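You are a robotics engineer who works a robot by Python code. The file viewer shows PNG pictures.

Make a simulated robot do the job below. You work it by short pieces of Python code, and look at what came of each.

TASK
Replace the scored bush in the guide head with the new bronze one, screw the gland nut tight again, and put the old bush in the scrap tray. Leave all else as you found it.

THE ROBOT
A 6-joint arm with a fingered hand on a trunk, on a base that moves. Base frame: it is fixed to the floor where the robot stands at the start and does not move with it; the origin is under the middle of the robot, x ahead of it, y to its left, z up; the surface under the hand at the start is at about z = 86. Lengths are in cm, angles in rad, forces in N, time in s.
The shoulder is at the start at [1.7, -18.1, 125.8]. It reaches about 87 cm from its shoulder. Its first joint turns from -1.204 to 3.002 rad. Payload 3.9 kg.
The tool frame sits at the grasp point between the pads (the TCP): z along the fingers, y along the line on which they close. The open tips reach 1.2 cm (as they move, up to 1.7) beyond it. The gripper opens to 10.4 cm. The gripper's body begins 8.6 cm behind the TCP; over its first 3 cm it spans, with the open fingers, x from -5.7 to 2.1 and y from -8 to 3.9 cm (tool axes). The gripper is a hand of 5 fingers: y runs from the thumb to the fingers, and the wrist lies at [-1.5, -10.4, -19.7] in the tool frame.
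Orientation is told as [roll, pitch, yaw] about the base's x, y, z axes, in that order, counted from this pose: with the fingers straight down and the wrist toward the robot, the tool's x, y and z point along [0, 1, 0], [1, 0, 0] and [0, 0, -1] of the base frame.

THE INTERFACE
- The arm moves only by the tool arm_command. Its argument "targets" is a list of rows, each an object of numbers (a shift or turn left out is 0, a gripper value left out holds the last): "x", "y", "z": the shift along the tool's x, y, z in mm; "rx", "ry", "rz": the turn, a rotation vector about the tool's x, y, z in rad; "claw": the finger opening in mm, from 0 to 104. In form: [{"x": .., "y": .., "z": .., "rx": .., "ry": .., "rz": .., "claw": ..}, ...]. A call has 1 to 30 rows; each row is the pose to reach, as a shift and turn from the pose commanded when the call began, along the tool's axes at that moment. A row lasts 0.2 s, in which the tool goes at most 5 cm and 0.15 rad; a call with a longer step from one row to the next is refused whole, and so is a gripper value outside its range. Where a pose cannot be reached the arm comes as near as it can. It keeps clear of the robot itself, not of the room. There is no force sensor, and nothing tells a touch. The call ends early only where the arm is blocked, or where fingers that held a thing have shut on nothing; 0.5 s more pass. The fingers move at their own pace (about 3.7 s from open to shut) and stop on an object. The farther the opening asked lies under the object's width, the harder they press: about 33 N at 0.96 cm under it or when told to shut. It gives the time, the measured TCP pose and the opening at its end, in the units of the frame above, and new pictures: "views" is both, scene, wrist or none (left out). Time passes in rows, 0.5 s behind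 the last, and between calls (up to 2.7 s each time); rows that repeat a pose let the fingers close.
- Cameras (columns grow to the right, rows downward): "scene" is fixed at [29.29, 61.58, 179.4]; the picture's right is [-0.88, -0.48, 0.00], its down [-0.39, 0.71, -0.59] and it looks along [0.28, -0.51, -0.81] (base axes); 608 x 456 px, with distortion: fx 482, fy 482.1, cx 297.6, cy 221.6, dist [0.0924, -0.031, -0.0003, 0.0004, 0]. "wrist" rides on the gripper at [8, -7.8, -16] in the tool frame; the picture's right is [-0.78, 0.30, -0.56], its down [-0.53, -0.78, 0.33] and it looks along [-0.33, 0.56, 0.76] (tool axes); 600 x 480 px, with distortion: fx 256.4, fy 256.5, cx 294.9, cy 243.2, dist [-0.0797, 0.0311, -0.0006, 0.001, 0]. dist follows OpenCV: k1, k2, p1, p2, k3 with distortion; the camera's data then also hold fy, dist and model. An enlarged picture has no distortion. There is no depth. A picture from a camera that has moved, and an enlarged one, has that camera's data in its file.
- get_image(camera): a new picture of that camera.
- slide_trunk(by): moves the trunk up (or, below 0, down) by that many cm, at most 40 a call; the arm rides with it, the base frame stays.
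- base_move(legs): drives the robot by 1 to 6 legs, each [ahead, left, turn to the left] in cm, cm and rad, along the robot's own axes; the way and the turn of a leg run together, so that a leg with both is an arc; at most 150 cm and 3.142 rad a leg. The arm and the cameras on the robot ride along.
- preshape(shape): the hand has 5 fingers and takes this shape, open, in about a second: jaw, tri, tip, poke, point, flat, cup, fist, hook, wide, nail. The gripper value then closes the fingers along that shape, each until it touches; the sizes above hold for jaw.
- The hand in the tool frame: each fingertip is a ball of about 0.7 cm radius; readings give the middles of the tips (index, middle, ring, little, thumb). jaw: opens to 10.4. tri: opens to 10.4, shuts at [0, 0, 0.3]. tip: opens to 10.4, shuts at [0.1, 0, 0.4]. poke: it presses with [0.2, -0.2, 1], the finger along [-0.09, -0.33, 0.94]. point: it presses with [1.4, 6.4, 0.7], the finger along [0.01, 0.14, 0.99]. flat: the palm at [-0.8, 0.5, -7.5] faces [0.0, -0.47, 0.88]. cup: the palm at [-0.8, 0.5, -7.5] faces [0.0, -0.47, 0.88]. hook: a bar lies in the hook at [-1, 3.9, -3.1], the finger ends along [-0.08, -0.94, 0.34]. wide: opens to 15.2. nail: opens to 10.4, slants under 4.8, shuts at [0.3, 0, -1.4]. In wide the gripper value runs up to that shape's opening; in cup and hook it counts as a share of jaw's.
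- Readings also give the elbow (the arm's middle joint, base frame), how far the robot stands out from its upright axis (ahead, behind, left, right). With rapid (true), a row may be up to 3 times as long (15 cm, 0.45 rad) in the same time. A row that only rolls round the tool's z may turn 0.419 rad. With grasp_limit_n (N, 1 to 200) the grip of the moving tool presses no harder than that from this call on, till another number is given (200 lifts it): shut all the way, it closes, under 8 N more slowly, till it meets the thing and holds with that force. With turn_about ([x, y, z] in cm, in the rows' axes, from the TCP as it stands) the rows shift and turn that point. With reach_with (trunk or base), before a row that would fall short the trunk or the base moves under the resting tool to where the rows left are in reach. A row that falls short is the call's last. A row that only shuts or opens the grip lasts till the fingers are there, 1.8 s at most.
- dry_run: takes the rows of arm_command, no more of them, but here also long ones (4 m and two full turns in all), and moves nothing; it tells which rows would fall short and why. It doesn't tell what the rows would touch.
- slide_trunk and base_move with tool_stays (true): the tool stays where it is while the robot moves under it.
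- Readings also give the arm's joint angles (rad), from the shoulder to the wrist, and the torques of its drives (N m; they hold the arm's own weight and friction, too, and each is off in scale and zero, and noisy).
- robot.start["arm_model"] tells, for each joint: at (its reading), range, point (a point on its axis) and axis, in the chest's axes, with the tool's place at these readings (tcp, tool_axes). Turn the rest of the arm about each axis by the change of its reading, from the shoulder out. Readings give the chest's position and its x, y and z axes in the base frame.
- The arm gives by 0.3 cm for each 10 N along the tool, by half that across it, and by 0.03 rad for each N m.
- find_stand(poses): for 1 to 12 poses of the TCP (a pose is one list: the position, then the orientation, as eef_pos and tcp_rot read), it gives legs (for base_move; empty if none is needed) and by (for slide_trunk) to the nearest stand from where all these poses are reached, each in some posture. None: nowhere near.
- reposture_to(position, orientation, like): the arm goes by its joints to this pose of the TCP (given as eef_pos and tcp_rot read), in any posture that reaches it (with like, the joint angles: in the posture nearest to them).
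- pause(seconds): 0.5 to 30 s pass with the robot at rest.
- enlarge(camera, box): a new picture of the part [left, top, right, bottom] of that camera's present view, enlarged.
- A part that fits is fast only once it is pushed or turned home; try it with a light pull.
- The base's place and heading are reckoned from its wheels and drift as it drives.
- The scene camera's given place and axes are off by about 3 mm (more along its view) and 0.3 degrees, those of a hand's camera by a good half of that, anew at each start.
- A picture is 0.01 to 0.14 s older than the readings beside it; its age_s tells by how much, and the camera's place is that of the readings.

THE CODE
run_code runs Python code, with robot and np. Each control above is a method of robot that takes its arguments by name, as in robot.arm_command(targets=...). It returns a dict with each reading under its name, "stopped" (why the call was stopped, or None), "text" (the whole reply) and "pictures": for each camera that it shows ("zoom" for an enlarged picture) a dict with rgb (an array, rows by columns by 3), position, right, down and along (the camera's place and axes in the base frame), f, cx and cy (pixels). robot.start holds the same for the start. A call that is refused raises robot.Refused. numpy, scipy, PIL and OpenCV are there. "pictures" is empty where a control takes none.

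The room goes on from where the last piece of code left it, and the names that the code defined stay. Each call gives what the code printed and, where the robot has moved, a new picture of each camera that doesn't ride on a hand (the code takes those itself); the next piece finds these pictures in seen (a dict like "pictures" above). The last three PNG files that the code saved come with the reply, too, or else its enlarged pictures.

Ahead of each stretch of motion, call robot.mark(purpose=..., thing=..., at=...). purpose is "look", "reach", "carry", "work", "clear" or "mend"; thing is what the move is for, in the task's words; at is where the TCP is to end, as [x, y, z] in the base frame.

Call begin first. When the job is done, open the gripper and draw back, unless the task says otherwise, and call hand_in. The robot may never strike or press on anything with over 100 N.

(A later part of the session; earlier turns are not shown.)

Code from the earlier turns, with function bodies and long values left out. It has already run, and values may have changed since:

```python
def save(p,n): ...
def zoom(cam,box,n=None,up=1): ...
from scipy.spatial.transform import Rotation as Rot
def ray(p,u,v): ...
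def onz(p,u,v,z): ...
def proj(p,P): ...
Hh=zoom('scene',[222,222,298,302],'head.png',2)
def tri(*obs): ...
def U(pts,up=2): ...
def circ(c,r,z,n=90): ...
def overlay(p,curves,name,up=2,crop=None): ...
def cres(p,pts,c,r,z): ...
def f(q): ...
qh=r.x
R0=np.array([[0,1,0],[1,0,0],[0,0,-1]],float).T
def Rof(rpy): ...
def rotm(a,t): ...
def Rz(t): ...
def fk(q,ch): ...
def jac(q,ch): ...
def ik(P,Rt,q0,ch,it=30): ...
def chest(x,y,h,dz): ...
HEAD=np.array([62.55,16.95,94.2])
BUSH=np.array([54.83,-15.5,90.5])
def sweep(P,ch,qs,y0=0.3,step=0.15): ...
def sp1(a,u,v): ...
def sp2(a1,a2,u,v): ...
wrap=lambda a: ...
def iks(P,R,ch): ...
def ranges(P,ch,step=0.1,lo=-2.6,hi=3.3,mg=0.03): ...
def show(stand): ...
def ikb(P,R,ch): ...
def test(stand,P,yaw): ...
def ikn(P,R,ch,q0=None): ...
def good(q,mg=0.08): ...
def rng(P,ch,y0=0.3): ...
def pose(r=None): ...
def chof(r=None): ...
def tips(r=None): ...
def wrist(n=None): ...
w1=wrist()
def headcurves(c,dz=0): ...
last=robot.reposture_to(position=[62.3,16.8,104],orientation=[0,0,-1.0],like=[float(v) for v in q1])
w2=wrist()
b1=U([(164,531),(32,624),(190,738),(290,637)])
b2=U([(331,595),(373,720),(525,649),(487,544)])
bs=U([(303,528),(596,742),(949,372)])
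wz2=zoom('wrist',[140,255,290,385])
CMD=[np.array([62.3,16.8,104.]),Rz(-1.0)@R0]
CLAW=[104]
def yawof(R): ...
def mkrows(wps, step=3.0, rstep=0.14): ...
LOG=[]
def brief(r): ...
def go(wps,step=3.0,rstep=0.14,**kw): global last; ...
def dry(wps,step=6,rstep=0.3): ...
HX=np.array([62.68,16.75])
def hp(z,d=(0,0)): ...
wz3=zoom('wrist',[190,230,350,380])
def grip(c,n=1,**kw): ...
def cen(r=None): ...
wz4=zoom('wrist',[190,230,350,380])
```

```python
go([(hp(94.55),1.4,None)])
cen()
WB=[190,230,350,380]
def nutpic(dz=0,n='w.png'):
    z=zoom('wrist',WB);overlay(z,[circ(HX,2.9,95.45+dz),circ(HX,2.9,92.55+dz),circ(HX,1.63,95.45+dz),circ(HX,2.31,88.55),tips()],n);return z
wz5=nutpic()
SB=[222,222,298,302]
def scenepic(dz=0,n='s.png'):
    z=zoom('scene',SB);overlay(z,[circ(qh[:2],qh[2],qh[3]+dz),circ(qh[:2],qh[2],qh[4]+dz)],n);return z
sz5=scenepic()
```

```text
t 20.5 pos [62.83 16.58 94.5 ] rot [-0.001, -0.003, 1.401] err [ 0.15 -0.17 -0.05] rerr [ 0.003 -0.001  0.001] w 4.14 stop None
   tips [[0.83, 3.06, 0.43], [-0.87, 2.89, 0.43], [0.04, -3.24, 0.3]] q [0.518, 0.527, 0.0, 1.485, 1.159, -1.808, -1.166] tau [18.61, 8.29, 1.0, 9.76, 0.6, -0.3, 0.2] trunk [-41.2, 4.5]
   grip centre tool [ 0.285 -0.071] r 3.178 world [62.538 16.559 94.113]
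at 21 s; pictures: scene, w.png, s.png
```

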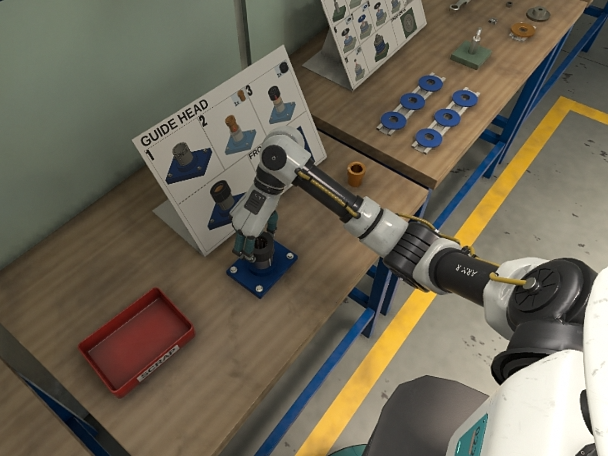

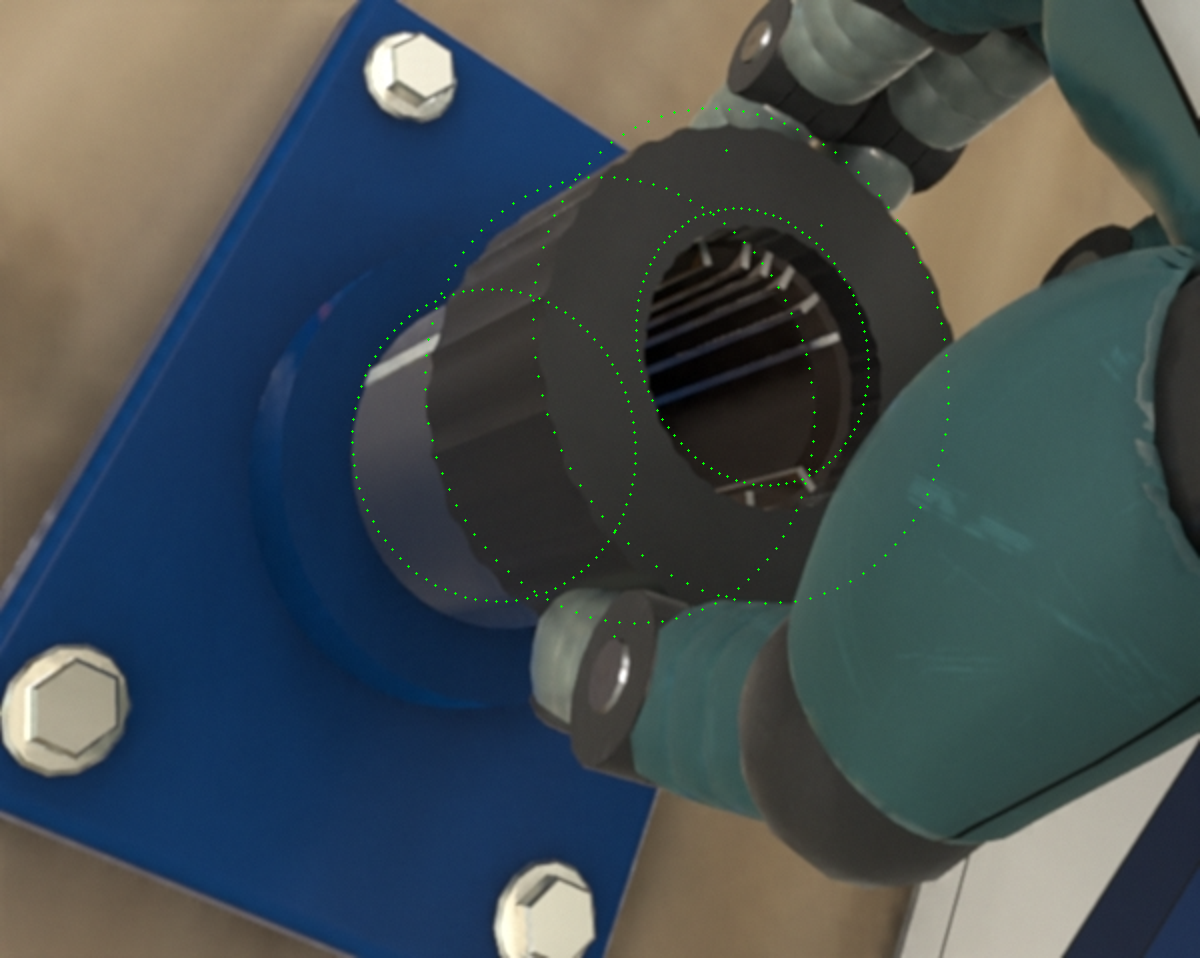

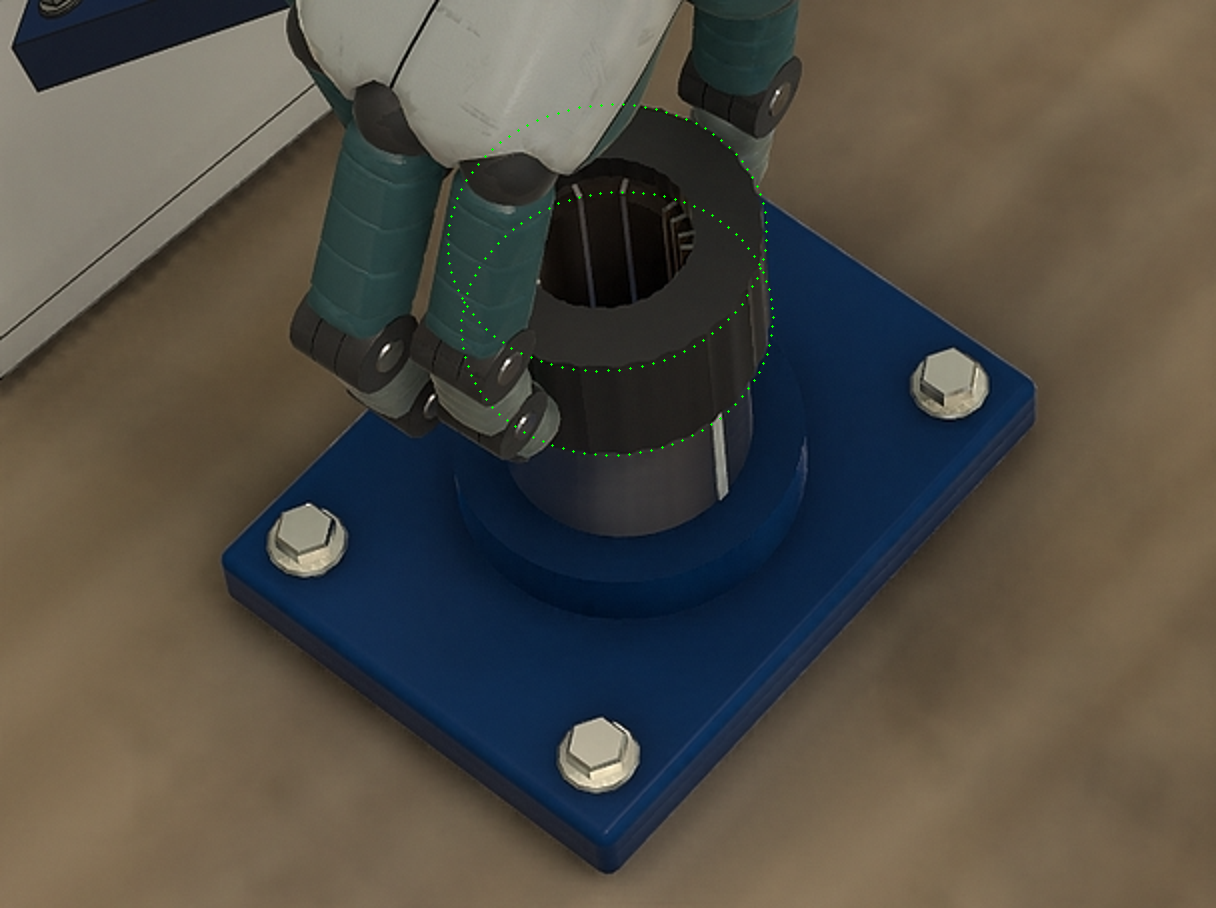

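```python
from scipy.ndimage import map_coordinates
def prof(p,c,r,zs,a0,a1):
    g=p['rgb'].astype(float).mean(2);t=np.radians(np.linspace(a0,a1,80));o=[]
    for z in zs:
        uv=proj(p,np.stack([c[0]+r*np.cos(t),c[1]+r*np.sin(t),np.full(80,z)],1));o.append(map_coordinates(g,[uv[:,1],uv[:,0]],order=1).mean())
    return np.array(o)
from scipy.ndimage import gaussian_filter1d
def rise(p):
    out=[];dz=np.arange(-0.4,1.6,0.005)
    for z0,sg,a0,a1 in ((qh[3],1,110,170),(qh[4],-1,110,160)):
        g=gaussian_filter1d(prof(p,qh[:2],qh[2],z0+dz,a0,a1),8,order=1)*sg;out.append(round(float(dz[g.argmax()]),3))
    return out
print(rise(Hh),rise(sz5))
HX=np.array([62.73,16.68])
def regrip(yaw,o=74):
    grip(o,1)
    go([(CMD[0],yaw,None)],rstep=0.3)
    grip(0,1)
robot.mark(purpose='work',thing='gland nut',at=list(hp(94.75)))
regrip(-1.55);cen()
go([(hp(94.75),1.4,None)]);cen()
sz6=scenepic();print(rise(sz6));wz6=nutpic(0.25)
```

```text
[0.07, -0.02] [0.165, 0.065]
t 21.9 pos [62.68 16.76 94.54] rot [0.001, -0.003, 1.401] err [ 0.    0.01 -0.01] rerr [0.003 0.    0.001] w 7.64 stop None
   tips [[0.95, 4.39, 0.44], [-0.9, 4.39, 0.42], [0.02, -4.5, 0.31]] q [0.52, 0.525, 0.0, 1.482, 1.159, -1.812, -1.164] tau [19.27, 10.34, 1.55, 8.32, 0.02, 0.41, 0.01] trunk [-41.2, 4.5]
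t 24.4 pos [62.64 16.66 94.57] rot [-0.002, 0.0, -1.554] err [-0.04 -0.09  0.02] rerr [-0.     0.002 -0.004] w 7.6 stop None
   tips [[0.95, 4.39, 0.44], [-0.9, 4.39, 0.42], [0.02, -4.5, 0.31]] q [0.492, -0.033, 0.0, 1.438, -0.716, -1.878, 1.388] tau [20.94, 1.14, 1.45, 9.01, -0.99, 0.02, -0.1] trunk [-41.2, 4.5]
t 26.6 pos [62.58 16.75 94.53] rot [-0.003, 0.0, -1.549] err [-0.1   0.   -0.02] rerr [-0.     0.003  0.001] w 4.26 stop None
   tips [[1.02, 3.24, 0.4], [-0.9, 3.35, 0.41], [0.02, -3.03, 0.25]] q [0.492, -0.033, 0.0, 1.438, -0.714, -1.878, 1.384] tau [21.03, 2.53, 1.44, 9.21, -0.95, 0.21, 0.07] trunk [-41.2, 4.5]
   grip centre tool [-0.117  0.207] r 3.239 world [62.467 16.541 94.177]
t 31.4 pos [62.72 16.55 94.64] rot [-0.004, -0.001, 1.397] err [-0.01 -0.13 -0.11] rerr [ 0.    -0.004 -0.003] w 4.12 stop None
   tips [[0.87, 3.27, 0.4], [-1.08, 3.22, 0.39], [-0.06, -3.17, 0.29]] q [0.515, 0.532, 0.0, 1.494, 1.162, -1.805, -1.159] tau [22.71, 7.92, 1.28, 10.37, 0.9, 0.69, 0.12] trunk [-41.2, 4.5]
   grip centre tool [-0.025  0.112] r 3.282 world [62.765 16.656 94.28 ]
[0.255, 0.155]
at 31 s; pictures: scene, s.png, w.png
```

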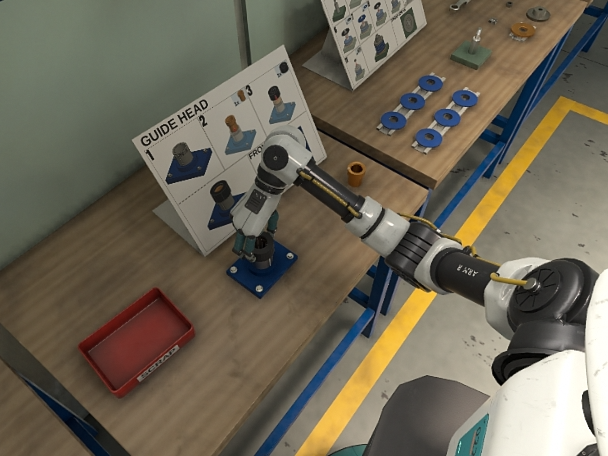

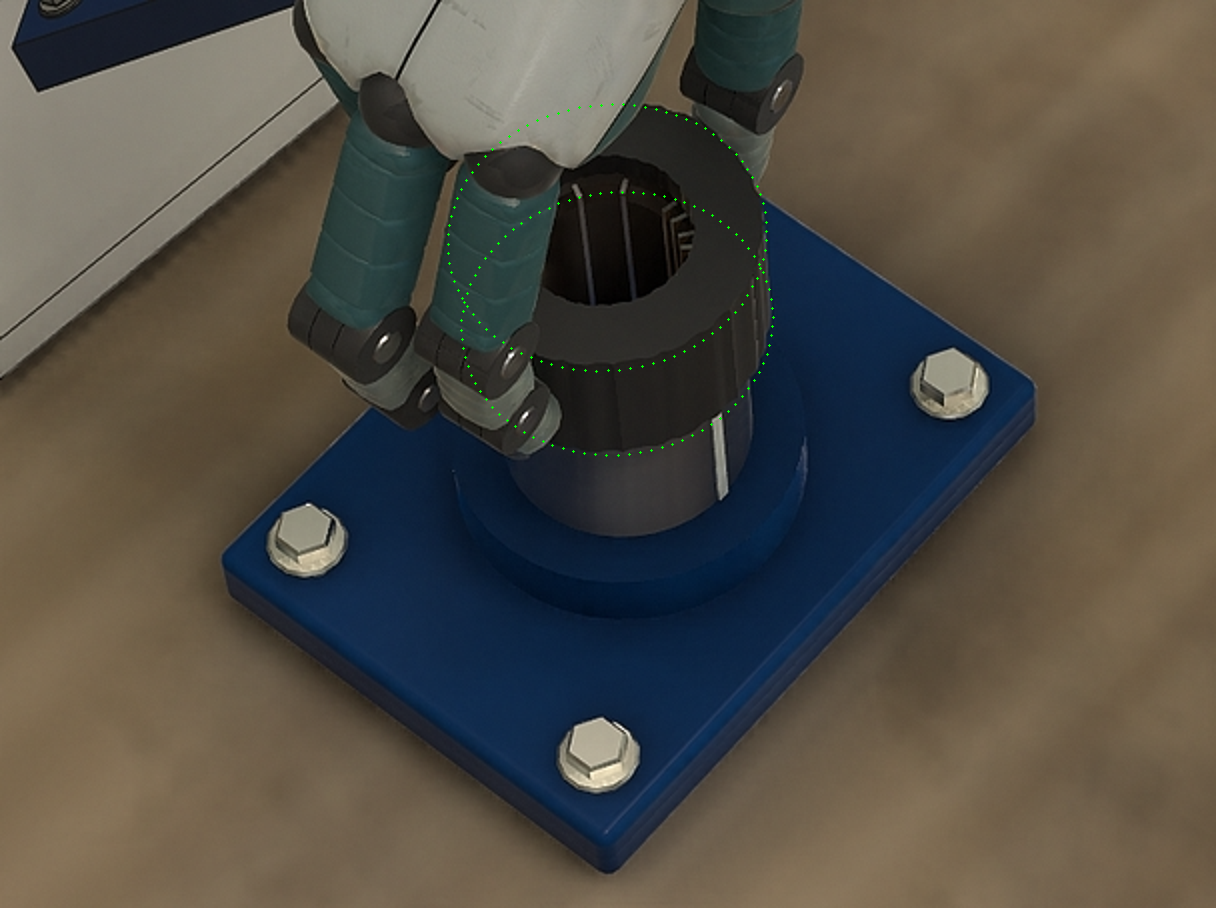

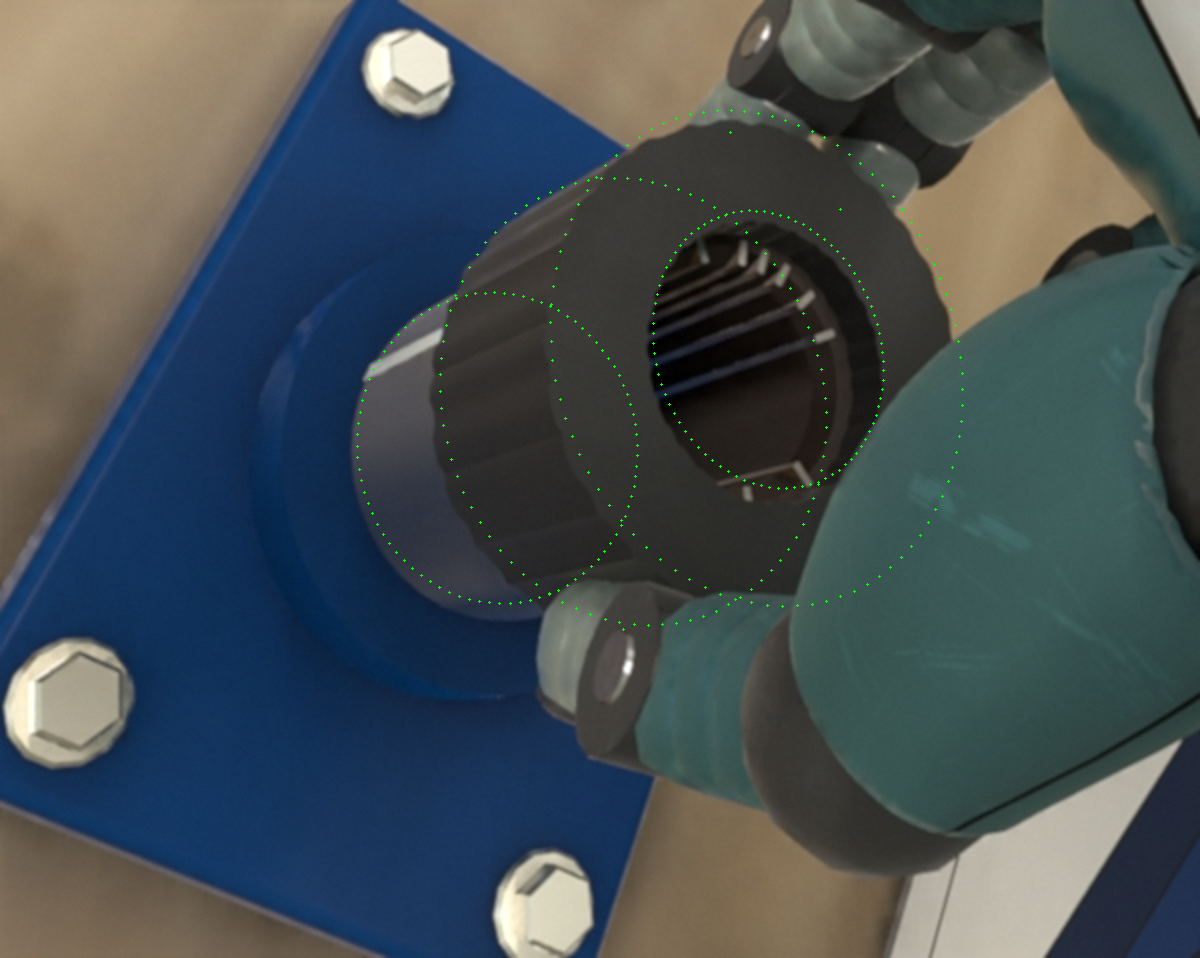

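```python
HX=np.array([62.7,16.65])
turned=2.9+2.95
R00=np.array(rise(Hh))
def regrip(yaw,z,o=74,**kw):
    y0=yawof(CMD[1]);s=np.sign(yaw-y0)
    go([(CMD[0],CMD[1],o,1),(hp(z),y0+s*0.13,None,1),(hp(z),yaw-s*0.1,None),(hp(z),yaw,None,1)],rstep=0.3)
    grip(0,1,**kw)
def riseN():
    z=zoom('scene',SB);return np.array(rise(z))-R00
def unstroke():
    global turned
    h=turned/(2*np.pi)*0.2
    robot.mark(purpose='work',thing='gland nut',at=list(hp(94.4+h+0.3)))
    regrip(-1.55,94.4+h);cen()
    go([(hp(94.4+h+0.3),1.4,None)]);cen();turned+=2.95
    d=riseN();print('turned',turned,'expected',turned/(2*np.pi)*0.2,'rise',d)
    return abs(d.mean()-turned/(2*np.pi)*0.2)>0.06
for i in range(2):
    if unstroke(): break
sz=scenepic();wz=nutpic(0.4)
```

```text
t 35.2 pos [62.67 16.71 94.64] rot [0.005, -0.001, -1.549] err [-0.03  0.06  0.05] rerr [-0.001 -0.005  0.001] w 7.41 stop None
   tips [[0.88, 4.52, 0.36], [-0.95, 4.53, 0.44], [0.02, -4.48, 0.23]] q [0.49, -0.031, 0.0, 1.442, -0.716, -1.874, 1.388] tau [19.72, 0.97, 1.33, 9.2, -0.79, 0.3, -0.07] trunk [-41.2, 4.5]
t 37.1 pos [62.68 16.7  94.66] rot [0.003, 0.002, -1.549] err [-0.02  0.05  0.07] rerr [ 0.002 -0.003  0.001] w 4.27 stop None
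   tips [[1.04, 3.08, 0.43], [-0.81, 3.14, 0.35], [0.02, -3.28, 0.31]] q [0.492, -0.03, 0.0, 1.44, -0.71, -1.874, 1.384] tau [21.46, 2.54, 1.19, 9.06, -0.83, 0.56, 0.09] trunk [-41.2, 4.5]
   grip centre tool [ 0.014 -0.017] r 3.263 world [62.694 16.718 94.297]
t 42.0 pos [62.73 16.65 94.71] rot [0.003, -0.001, 1.398] err [ 0.03  0.   -0.18] rerr [ 0.001  0.003 -0.002] w 4.16 stop None
   tips [[0.89, 3.07, 0.36], [-0.81, 3.14, 0.35], [-0.08, -3.22, 0.32]] q [0.515, 0.532, 0.0, 1.496, 1.164, -1.812, -1.152] tau [22.32, 10.46, 1.4, 10.16, 0.44, -0.36, 0.15] trunk [-41.2, 4.5]
   grip centre tool [-0.088  0.001] r 3.221 world [62.816 16.636 94.366]
turned 8.8 expected 0.2801126998417358 rise [0.29 0.29]
t 45.8 pos [62.68 16.61 94.72] rot [0.0, 0.002, -1.552] err [-0.02 -0.04  0.04] rerr [ 0.002  0.    -0.002] w 7.38 stop None
   tips [[0.95, 4.46, 0.45], [-0.86, 4.4, 0.39], [-0.04, -4.52, 0.29]] q [0.496, -0.03, 0.0, 1.438, -0.712, -1.881, 1.384] tau [21.15, 0.98, 1.46, 8.89, -0.96, 0.24, -0.03] trunk [-41.2, 4.5]
t 47.7 pos [62.7  16.65 94.69] rot [-0.002, 0.004, -1.55] err [0.   0.   0.01] rerr [0.004 0.002 0.   ] w 4.23 stop None
   tips [[1.04, 3.12, 0.24], [-0.92, 3.23, 0.44], [0.06, -3.32, 0.3]] q [0.497, -0.03, 0.0, 1.438, -0.709, -1.881, 1.382] tau [21.11, 2.12, 1.63, 9.02, -0.9, 0.19, -0.02] trunk [-41.2, 4.5]
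   grip centre tool [-0.118  0.002] r 3.326 world [62.581 16.647 94.364]
t 52.6 pos [62.71 16.7  94.92] rot [-0.001, 0.002, 1.4] err [ 0.01  0.05 -0.06] rerr [-0.002 -0.001  0.   ] w 4.15 stop None
   tips [[0.76, 3.19, 0.43], [-1.0, 3.11, 0.39], [-0.07, -3.3, 0.27]] q [0.517, 0.531, 0.0, 1.496, 1.161, -1.813, -1.154] tau [22.53, 9.31, 0.97, 10.03, 0.38, 0.89, -0.06] trunk [-41.2, 4.5]
   grip centre tool [ 0.024 -0.014] r 3.287 world [62.684 16.69  94.557]
turned 11.75 expected 0.37401411626595404 rise [0.375 0.37 ]
at 53 s; pictures: scene, s.png, w.png
```

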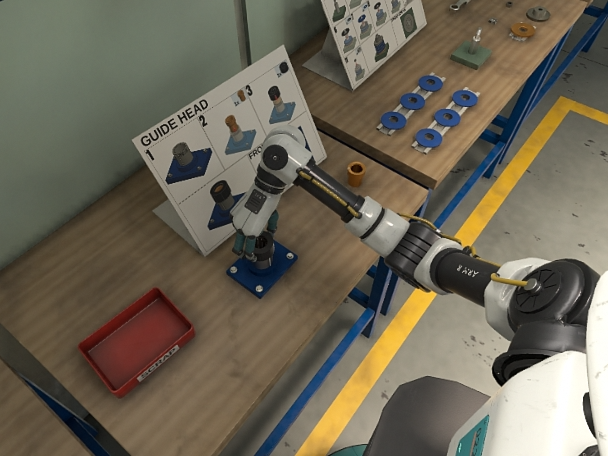

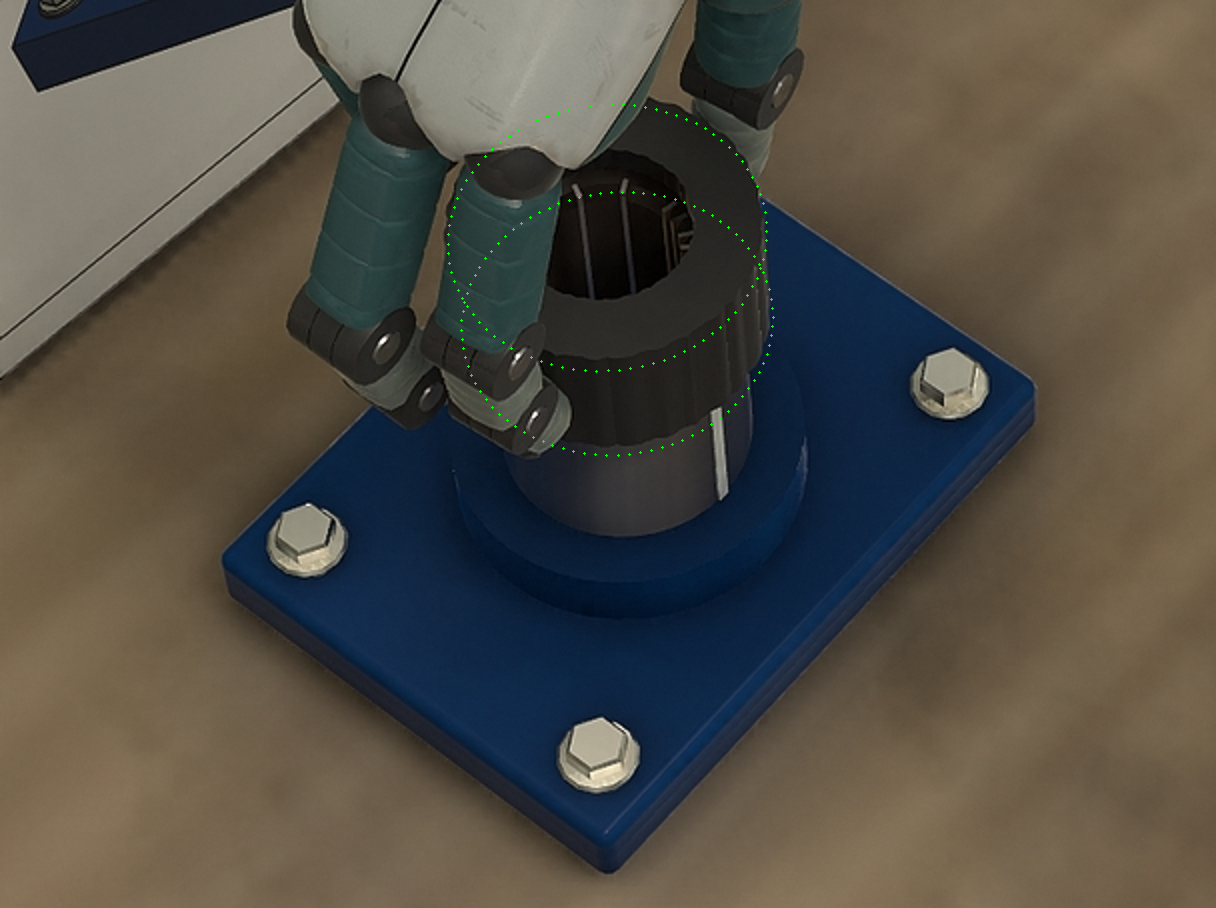

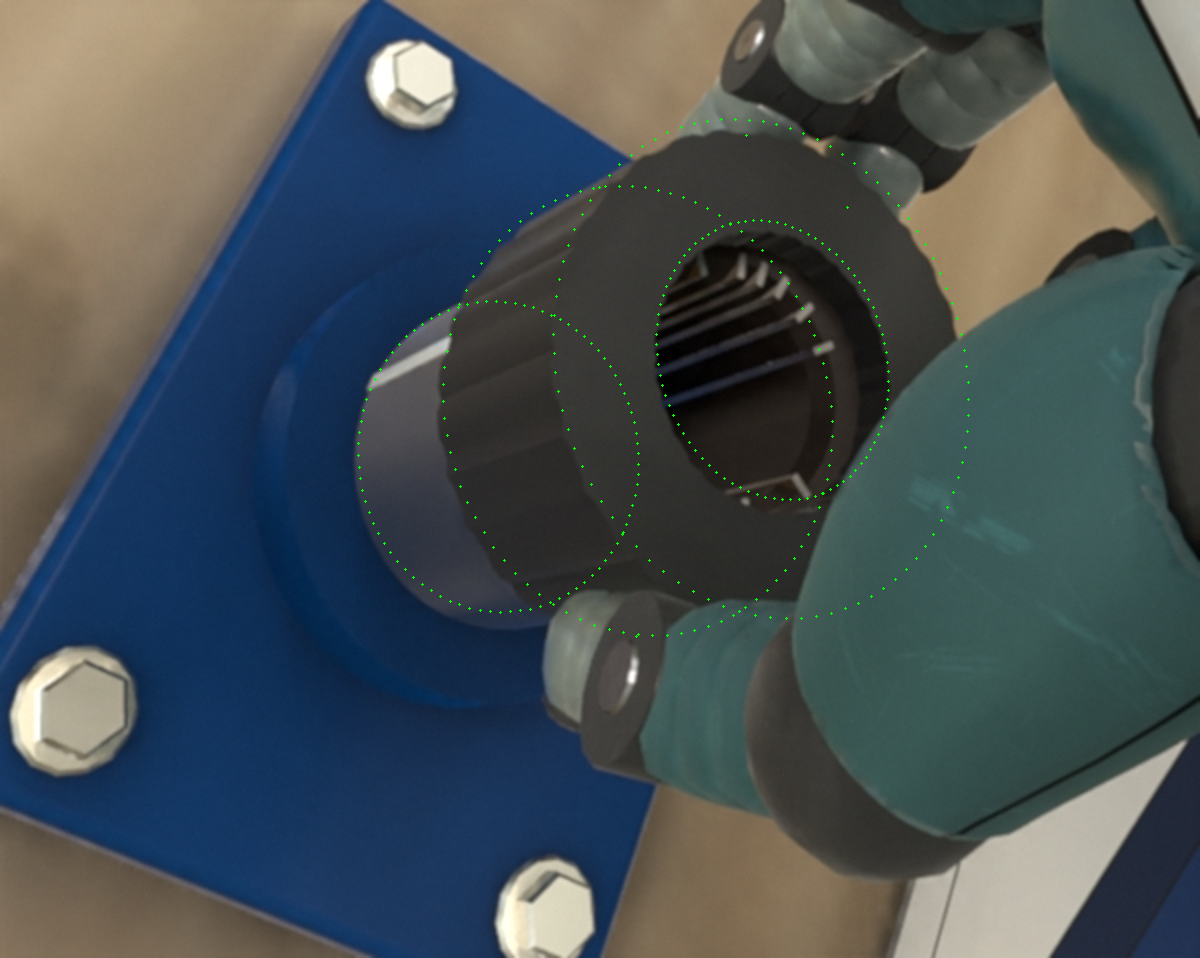

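```python
for i in range(2):
    if unstroke(): break
sz=scenepic();wz=nutpic(0.6)
```

```text
t 56.3 pos [62.68 16.75 94.87] rot [0.002, -0.002, -1.552] err [-0.02  0.1   0.1 ] rerr [-0.002 -0.002 -0.002] w 7.44 stop None
   tips [[0.87, 4.46, 0.37], [-1.03, 4.4, 0.41], [-0.01, -4.45, 0.22]] q [0.494, -0.031, 0.0, 1.443, -0.717, -1.88, 1.384] tau [19.99, 0.94, 1.38, 9.31, -0.91, 0.09, -0.03] trunk [-41.2, 4.5]
t 58.1 pos [62.75 16.66 94.74] rot [0.001, 0.002, -1.547] err [ 0.05  0.01 -0.03] rerr [ 0.002 -0.001  0.003] w 4.31 stop None
   tips [[0.92, 3.18, 0.37], [-0.96, 3.16, 0.43], [-0.06, -3.23, 0.27]] q [0.494, -0.031, 0.0, 1.445, -0.714, -1.88, 1.379] tau [20.89, 2.82, 0.99, 8.93, -0.92, 0.25, 0.08] trunk [-41.2, 4.5]
   grip centre tool [0.013 0.039] r 3.27 world [62.765 16.622 94.383]
t 63.0 pos [62.84 16.65 94.98] rot [-0.003, 0.0, 1.401] err [ 0.14  0.   -0.09] rerr [-0.001 -0.003  0.001] w 4.2 stop None
   tips [[0.92, 3.18, 0.37], [-0.85, 3.09, 0.35], [-0.03, -3.29, 0.32]] q [0.517, 0.532, 0.0, 1.501, 1.164, -1.815, -1.154] tau [21.49, 8.51, 2.1, 10.57, 0.85, -0.33, 0.27] trunk [-41.2, 4.5]
   grip centre tool [ 0.195 -0.018] r 3.279 world [62.645 16.665 94.633]
turned 14.7 expected 0.46791553269017233 rise [0.475 0.48 ]
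t 66.8 pos [62.6  16.61 95.  ] rot [-0.001, 0.0, -1.55] err [-0.1  -0.04  0.13] rerr [-0.     0.001 -0.   ] w 7.56 stop None
   tips [[0.78, 4.36, 0.43], [-0.89, 4.39, 0.36], [-0.01, -4.39, 0.29]] q [0.494, -0.031, 0.0, 1.447, -0.716, -1.885, 1.379] tau [20.93, 1.62, 1.25, 9.43, -0.78, 0.22, 0.03] trunk [-41.2, 4.5]
t 68.7 pos [62.62 16.58 94.98] rot [-0.003, 0.004, -1.547] err [-0.08 -0.07  0.11] rerr [0.004 0.003 0.003] w 4.2 stop None
   tips [[1.03, 3.2, 0.45], [-0.86, 3.08, 0.44], [0.0, -3.28, 0.29]] q [0.496, -0.03, 0.0, 1.445, -0.712, -1.885, 1.377] tau [21.76, 1.56, 1.81, 9.42, -0.77, 0.55, 0.05] trunk [-41.2, 4.5]
   grip centre tool [ 0.285 -0.003] r 3.289 world [62.903 16.592 94.586]
t 73.7 pos [62.84 16.64 95.09] rot [-0.004, 0.003, 1.4] err [ 0.14 -0.01 -0.08] rerr [-0.004 -0.003  0.   ] w 4.08 stop None
   tips [[1.02, 3.14, 0.34], [-0.85, 3.11, 0.35], [0.11, -3.32, 0.28]] q [0.518, 0.532, 0.0, 1.501, 1.162, -1.813, -1.15] tau [20.66, 10.65, 0.91, 9.4, 0.51, -0.72, 0.22] trunk [-41.2, 4.5]
   grip centre tool [ 0.136 -0.03 ] r 3.291 world [62.702 16.633 94.766]
turned 17.65 expected 0.5618169491143905 rise [0.57 0.56]
at 74 s; pictures: scene, s.png, w.png
```

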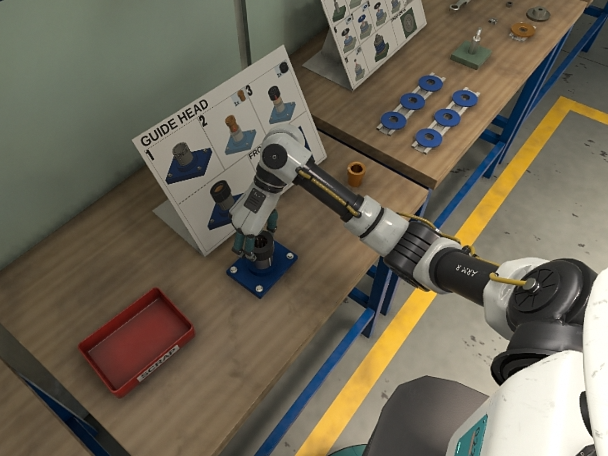

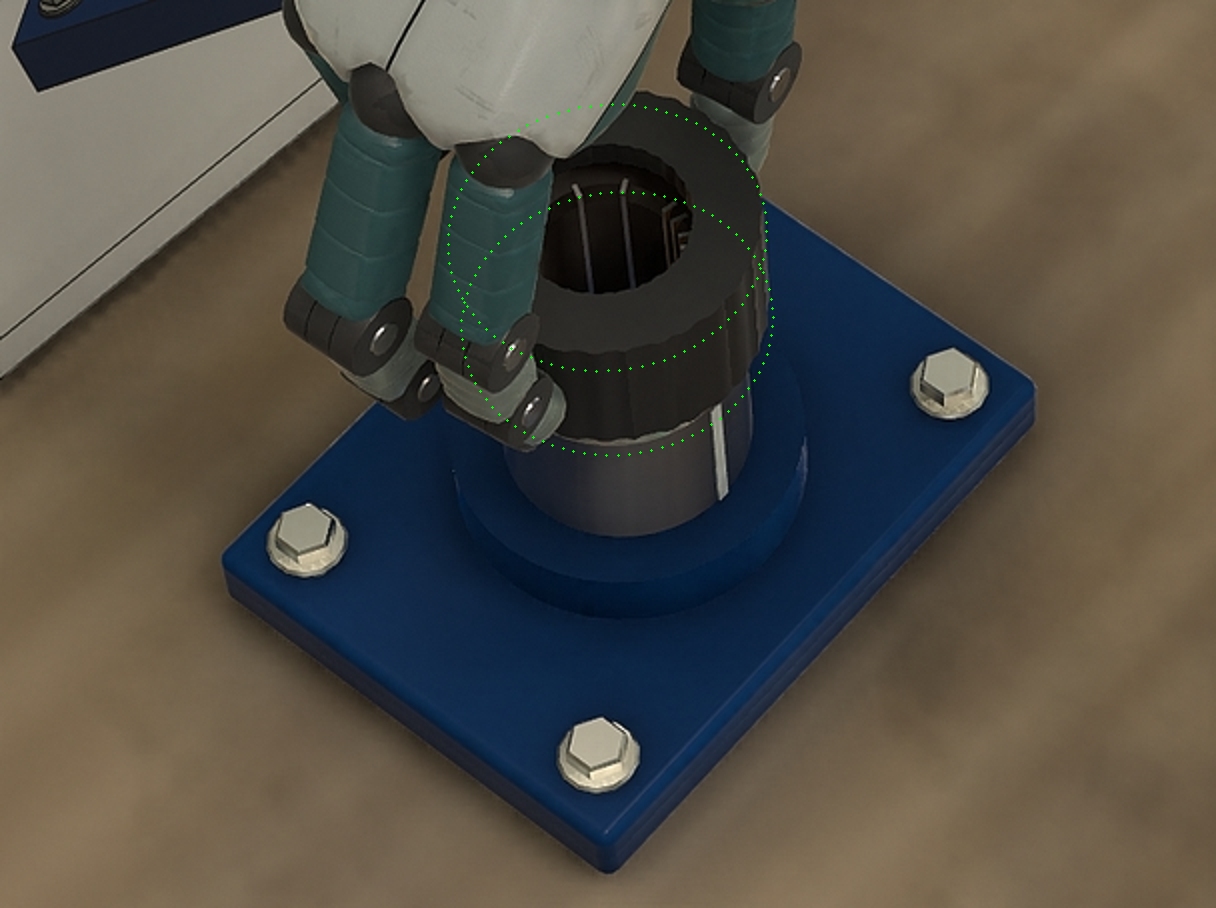

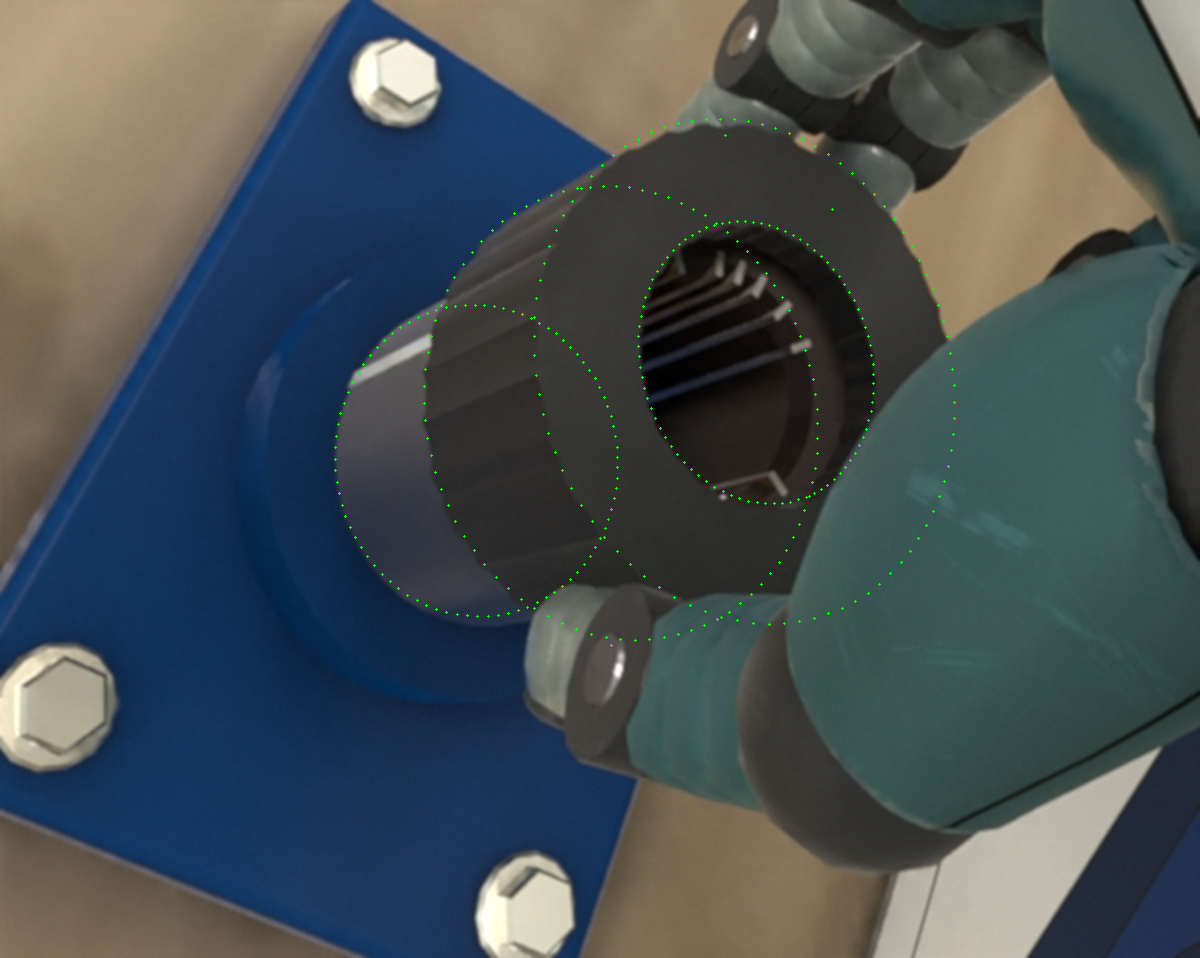

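```python
for i in range(2):
    if unstroke(): break
sz=scenepic();wz=nutpic(0.8)
```

```text
t 77.4 pos [62.69 16.74 94.93] rot [0.002, -0.003, -1.551] err [-0.01  0.09 -0.03] rerr [-0.003 -0.002 -0.001] w 7.47 stop None
   tips [[0.73, 4.46, 0.42], [-0.83, 4.41, 0.4], [0.08, -4.51, 0.32]] q [0.496, -0.033, 0.0, 1.443, -0.721, -1.88, 1.382] tau [19.67, 0.73, 1.78, 10.14, -0.82, 0.33, -0.02] trunk [-41.2, 4.5]
t 79.2 pos [62.64 16.73 94.91] rot [0.003, 0.001, -1.546] err [-0.06  0.08 -0.05] rerr [ 0.001 -0.003  0.004] w 4.33 stop None
   tips [[0.91, 3.25, 0.4], [-0.84, 3.21, 0.41], [-0.02, -3.23, 0.32]] q [0.494, -0.031, 0.0, 1.447, -0.717, -1.88, 1.377] tau [20.97, 2.62, 1.6, 9.56, -0.88, 0.21, -0.06] trunk [-41.2, 4.5]
   grip centre tool [0.107 0.058] r 3.291 world [62.75  16.675 94.534]
t 84.1 pos [62.84 16.73 95.31] rot [0.004, -0.006, 1.401] err [0.14 0.08 0.05] rerr [0.007 0.003 0.001] w 4.13 stop None
   tips [[0.91, 3.25, 0.4], [-0.9, 3.1, 0.36], [-0.02, -3.23, 0.32]] q [0.524, 0.536, 0.0, 1.494, 1.173, -1.82, -1.15] tau [20.37, 9.11, 1.21, 8.91, 0.53, -0.08, 0.22] trunk [-41.2, 4.5]
   grip centre tool [0.265 0.036] r 3.278 world [62.584 16.812 94.951]
turned 20.599999999999998 expected 0.6557183655386088 rise [0.8  0.68]
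at 84 s; pictures: scene, s.png, w.png
```

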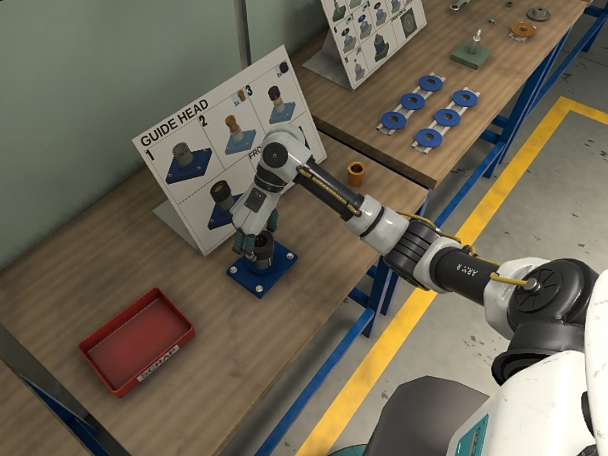

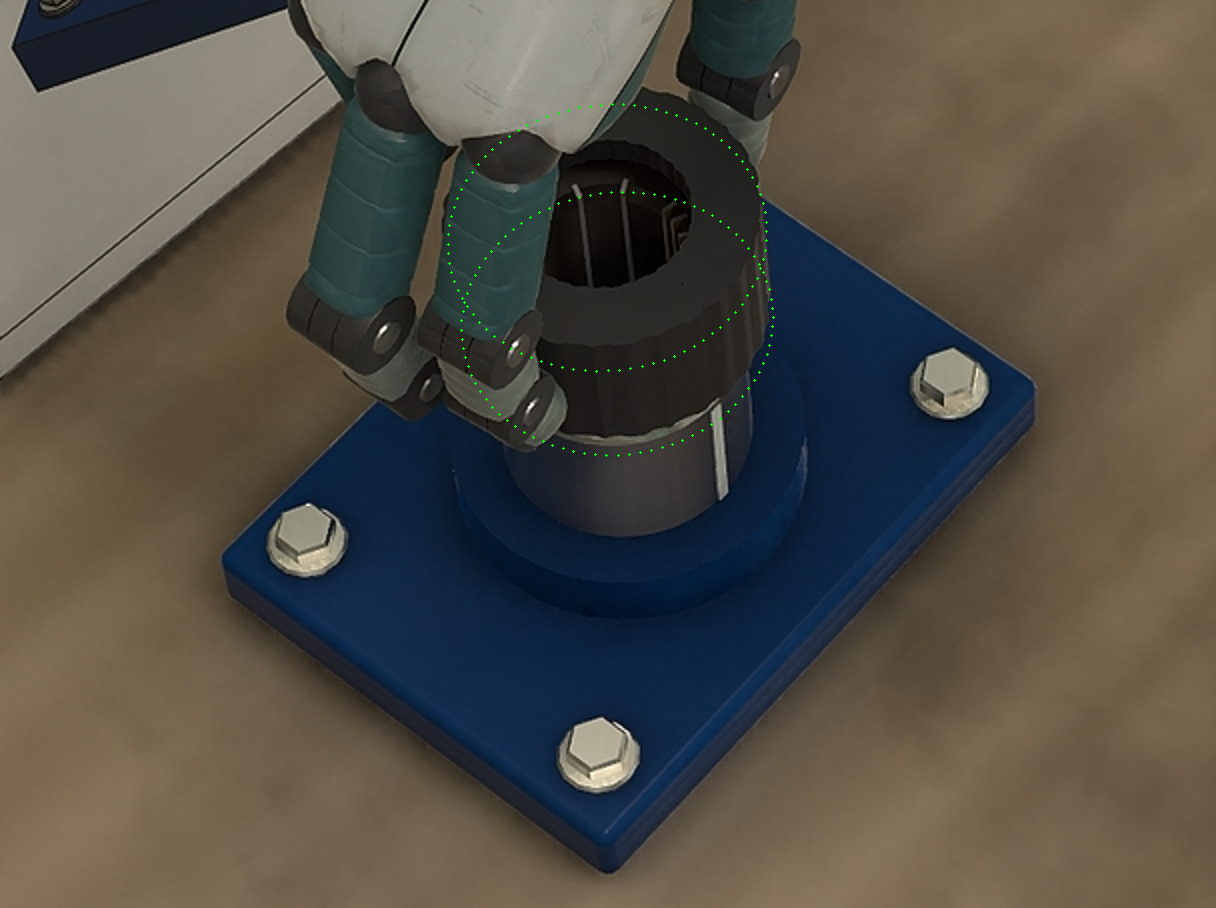

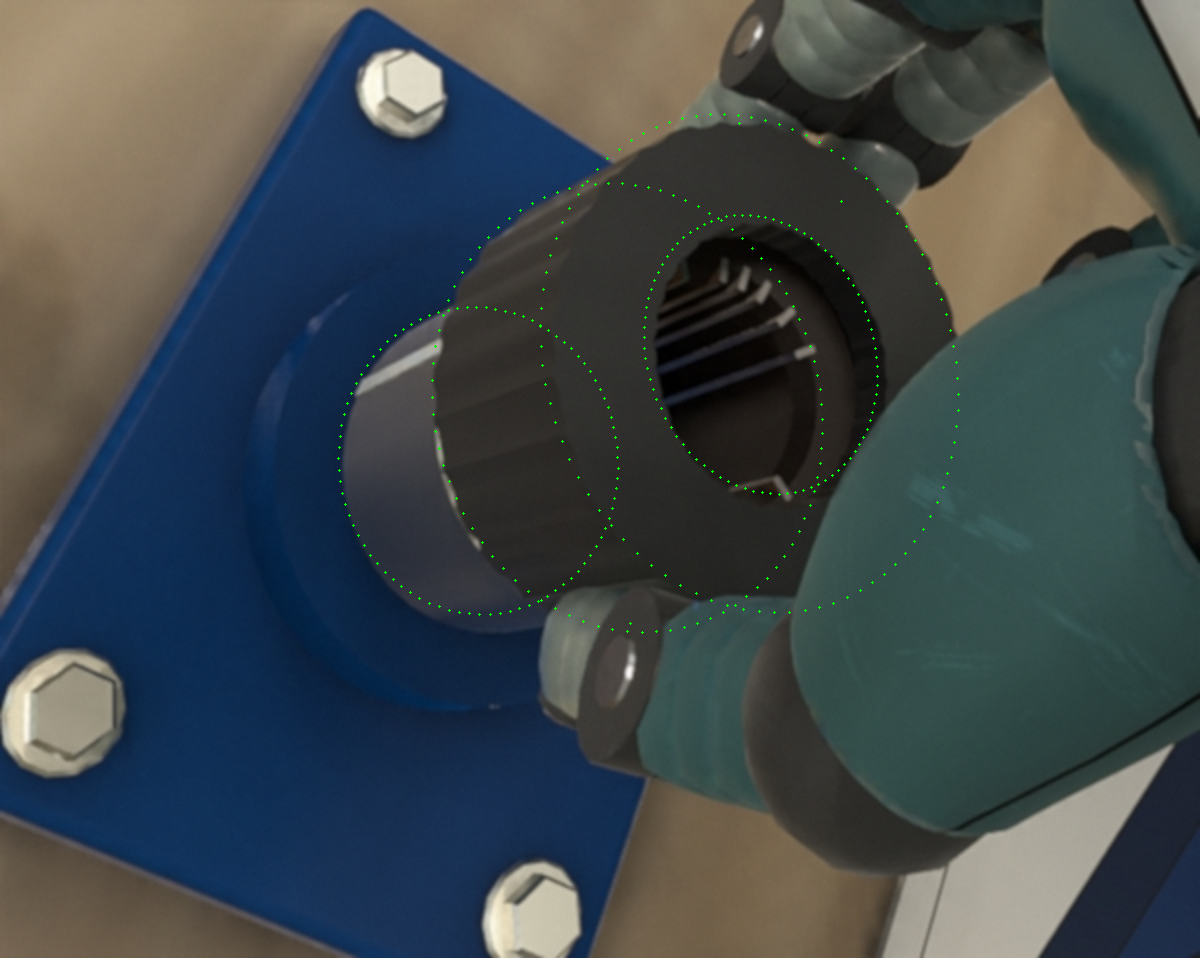

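```python
robot.mark(purpose='carry',thing='gland nut',at=[60,31,87.9])
go([(hp(96.0),1.35,None,2)]);print(riseN())
sz=scenepic();wz=nutpic(1.5)
```

```text
t 85.0 pos [62.79 16.54 95.92] rot [0.003, -0.003, 1.353] err [ 0.09 -0.11 -0.08] rerr [0.004 0.002 0.003] w 4.15 stop None
   tips [[0.91, 3.25, 0.4], [-0.9, 3.1, 0.36], [-0.02, -3.23, 0.32]] q [0.513, 0.548, 0.0, 1.532, 1.178, -1.801, -1.086] tau [21.65, 11.84, 1.19, 9.57, 0.16, 0.46, 0.02] trunk [-41.2, 4.5]
[1.38 1.34]
at 85 s; pictures: scene, s.png, w.png
```

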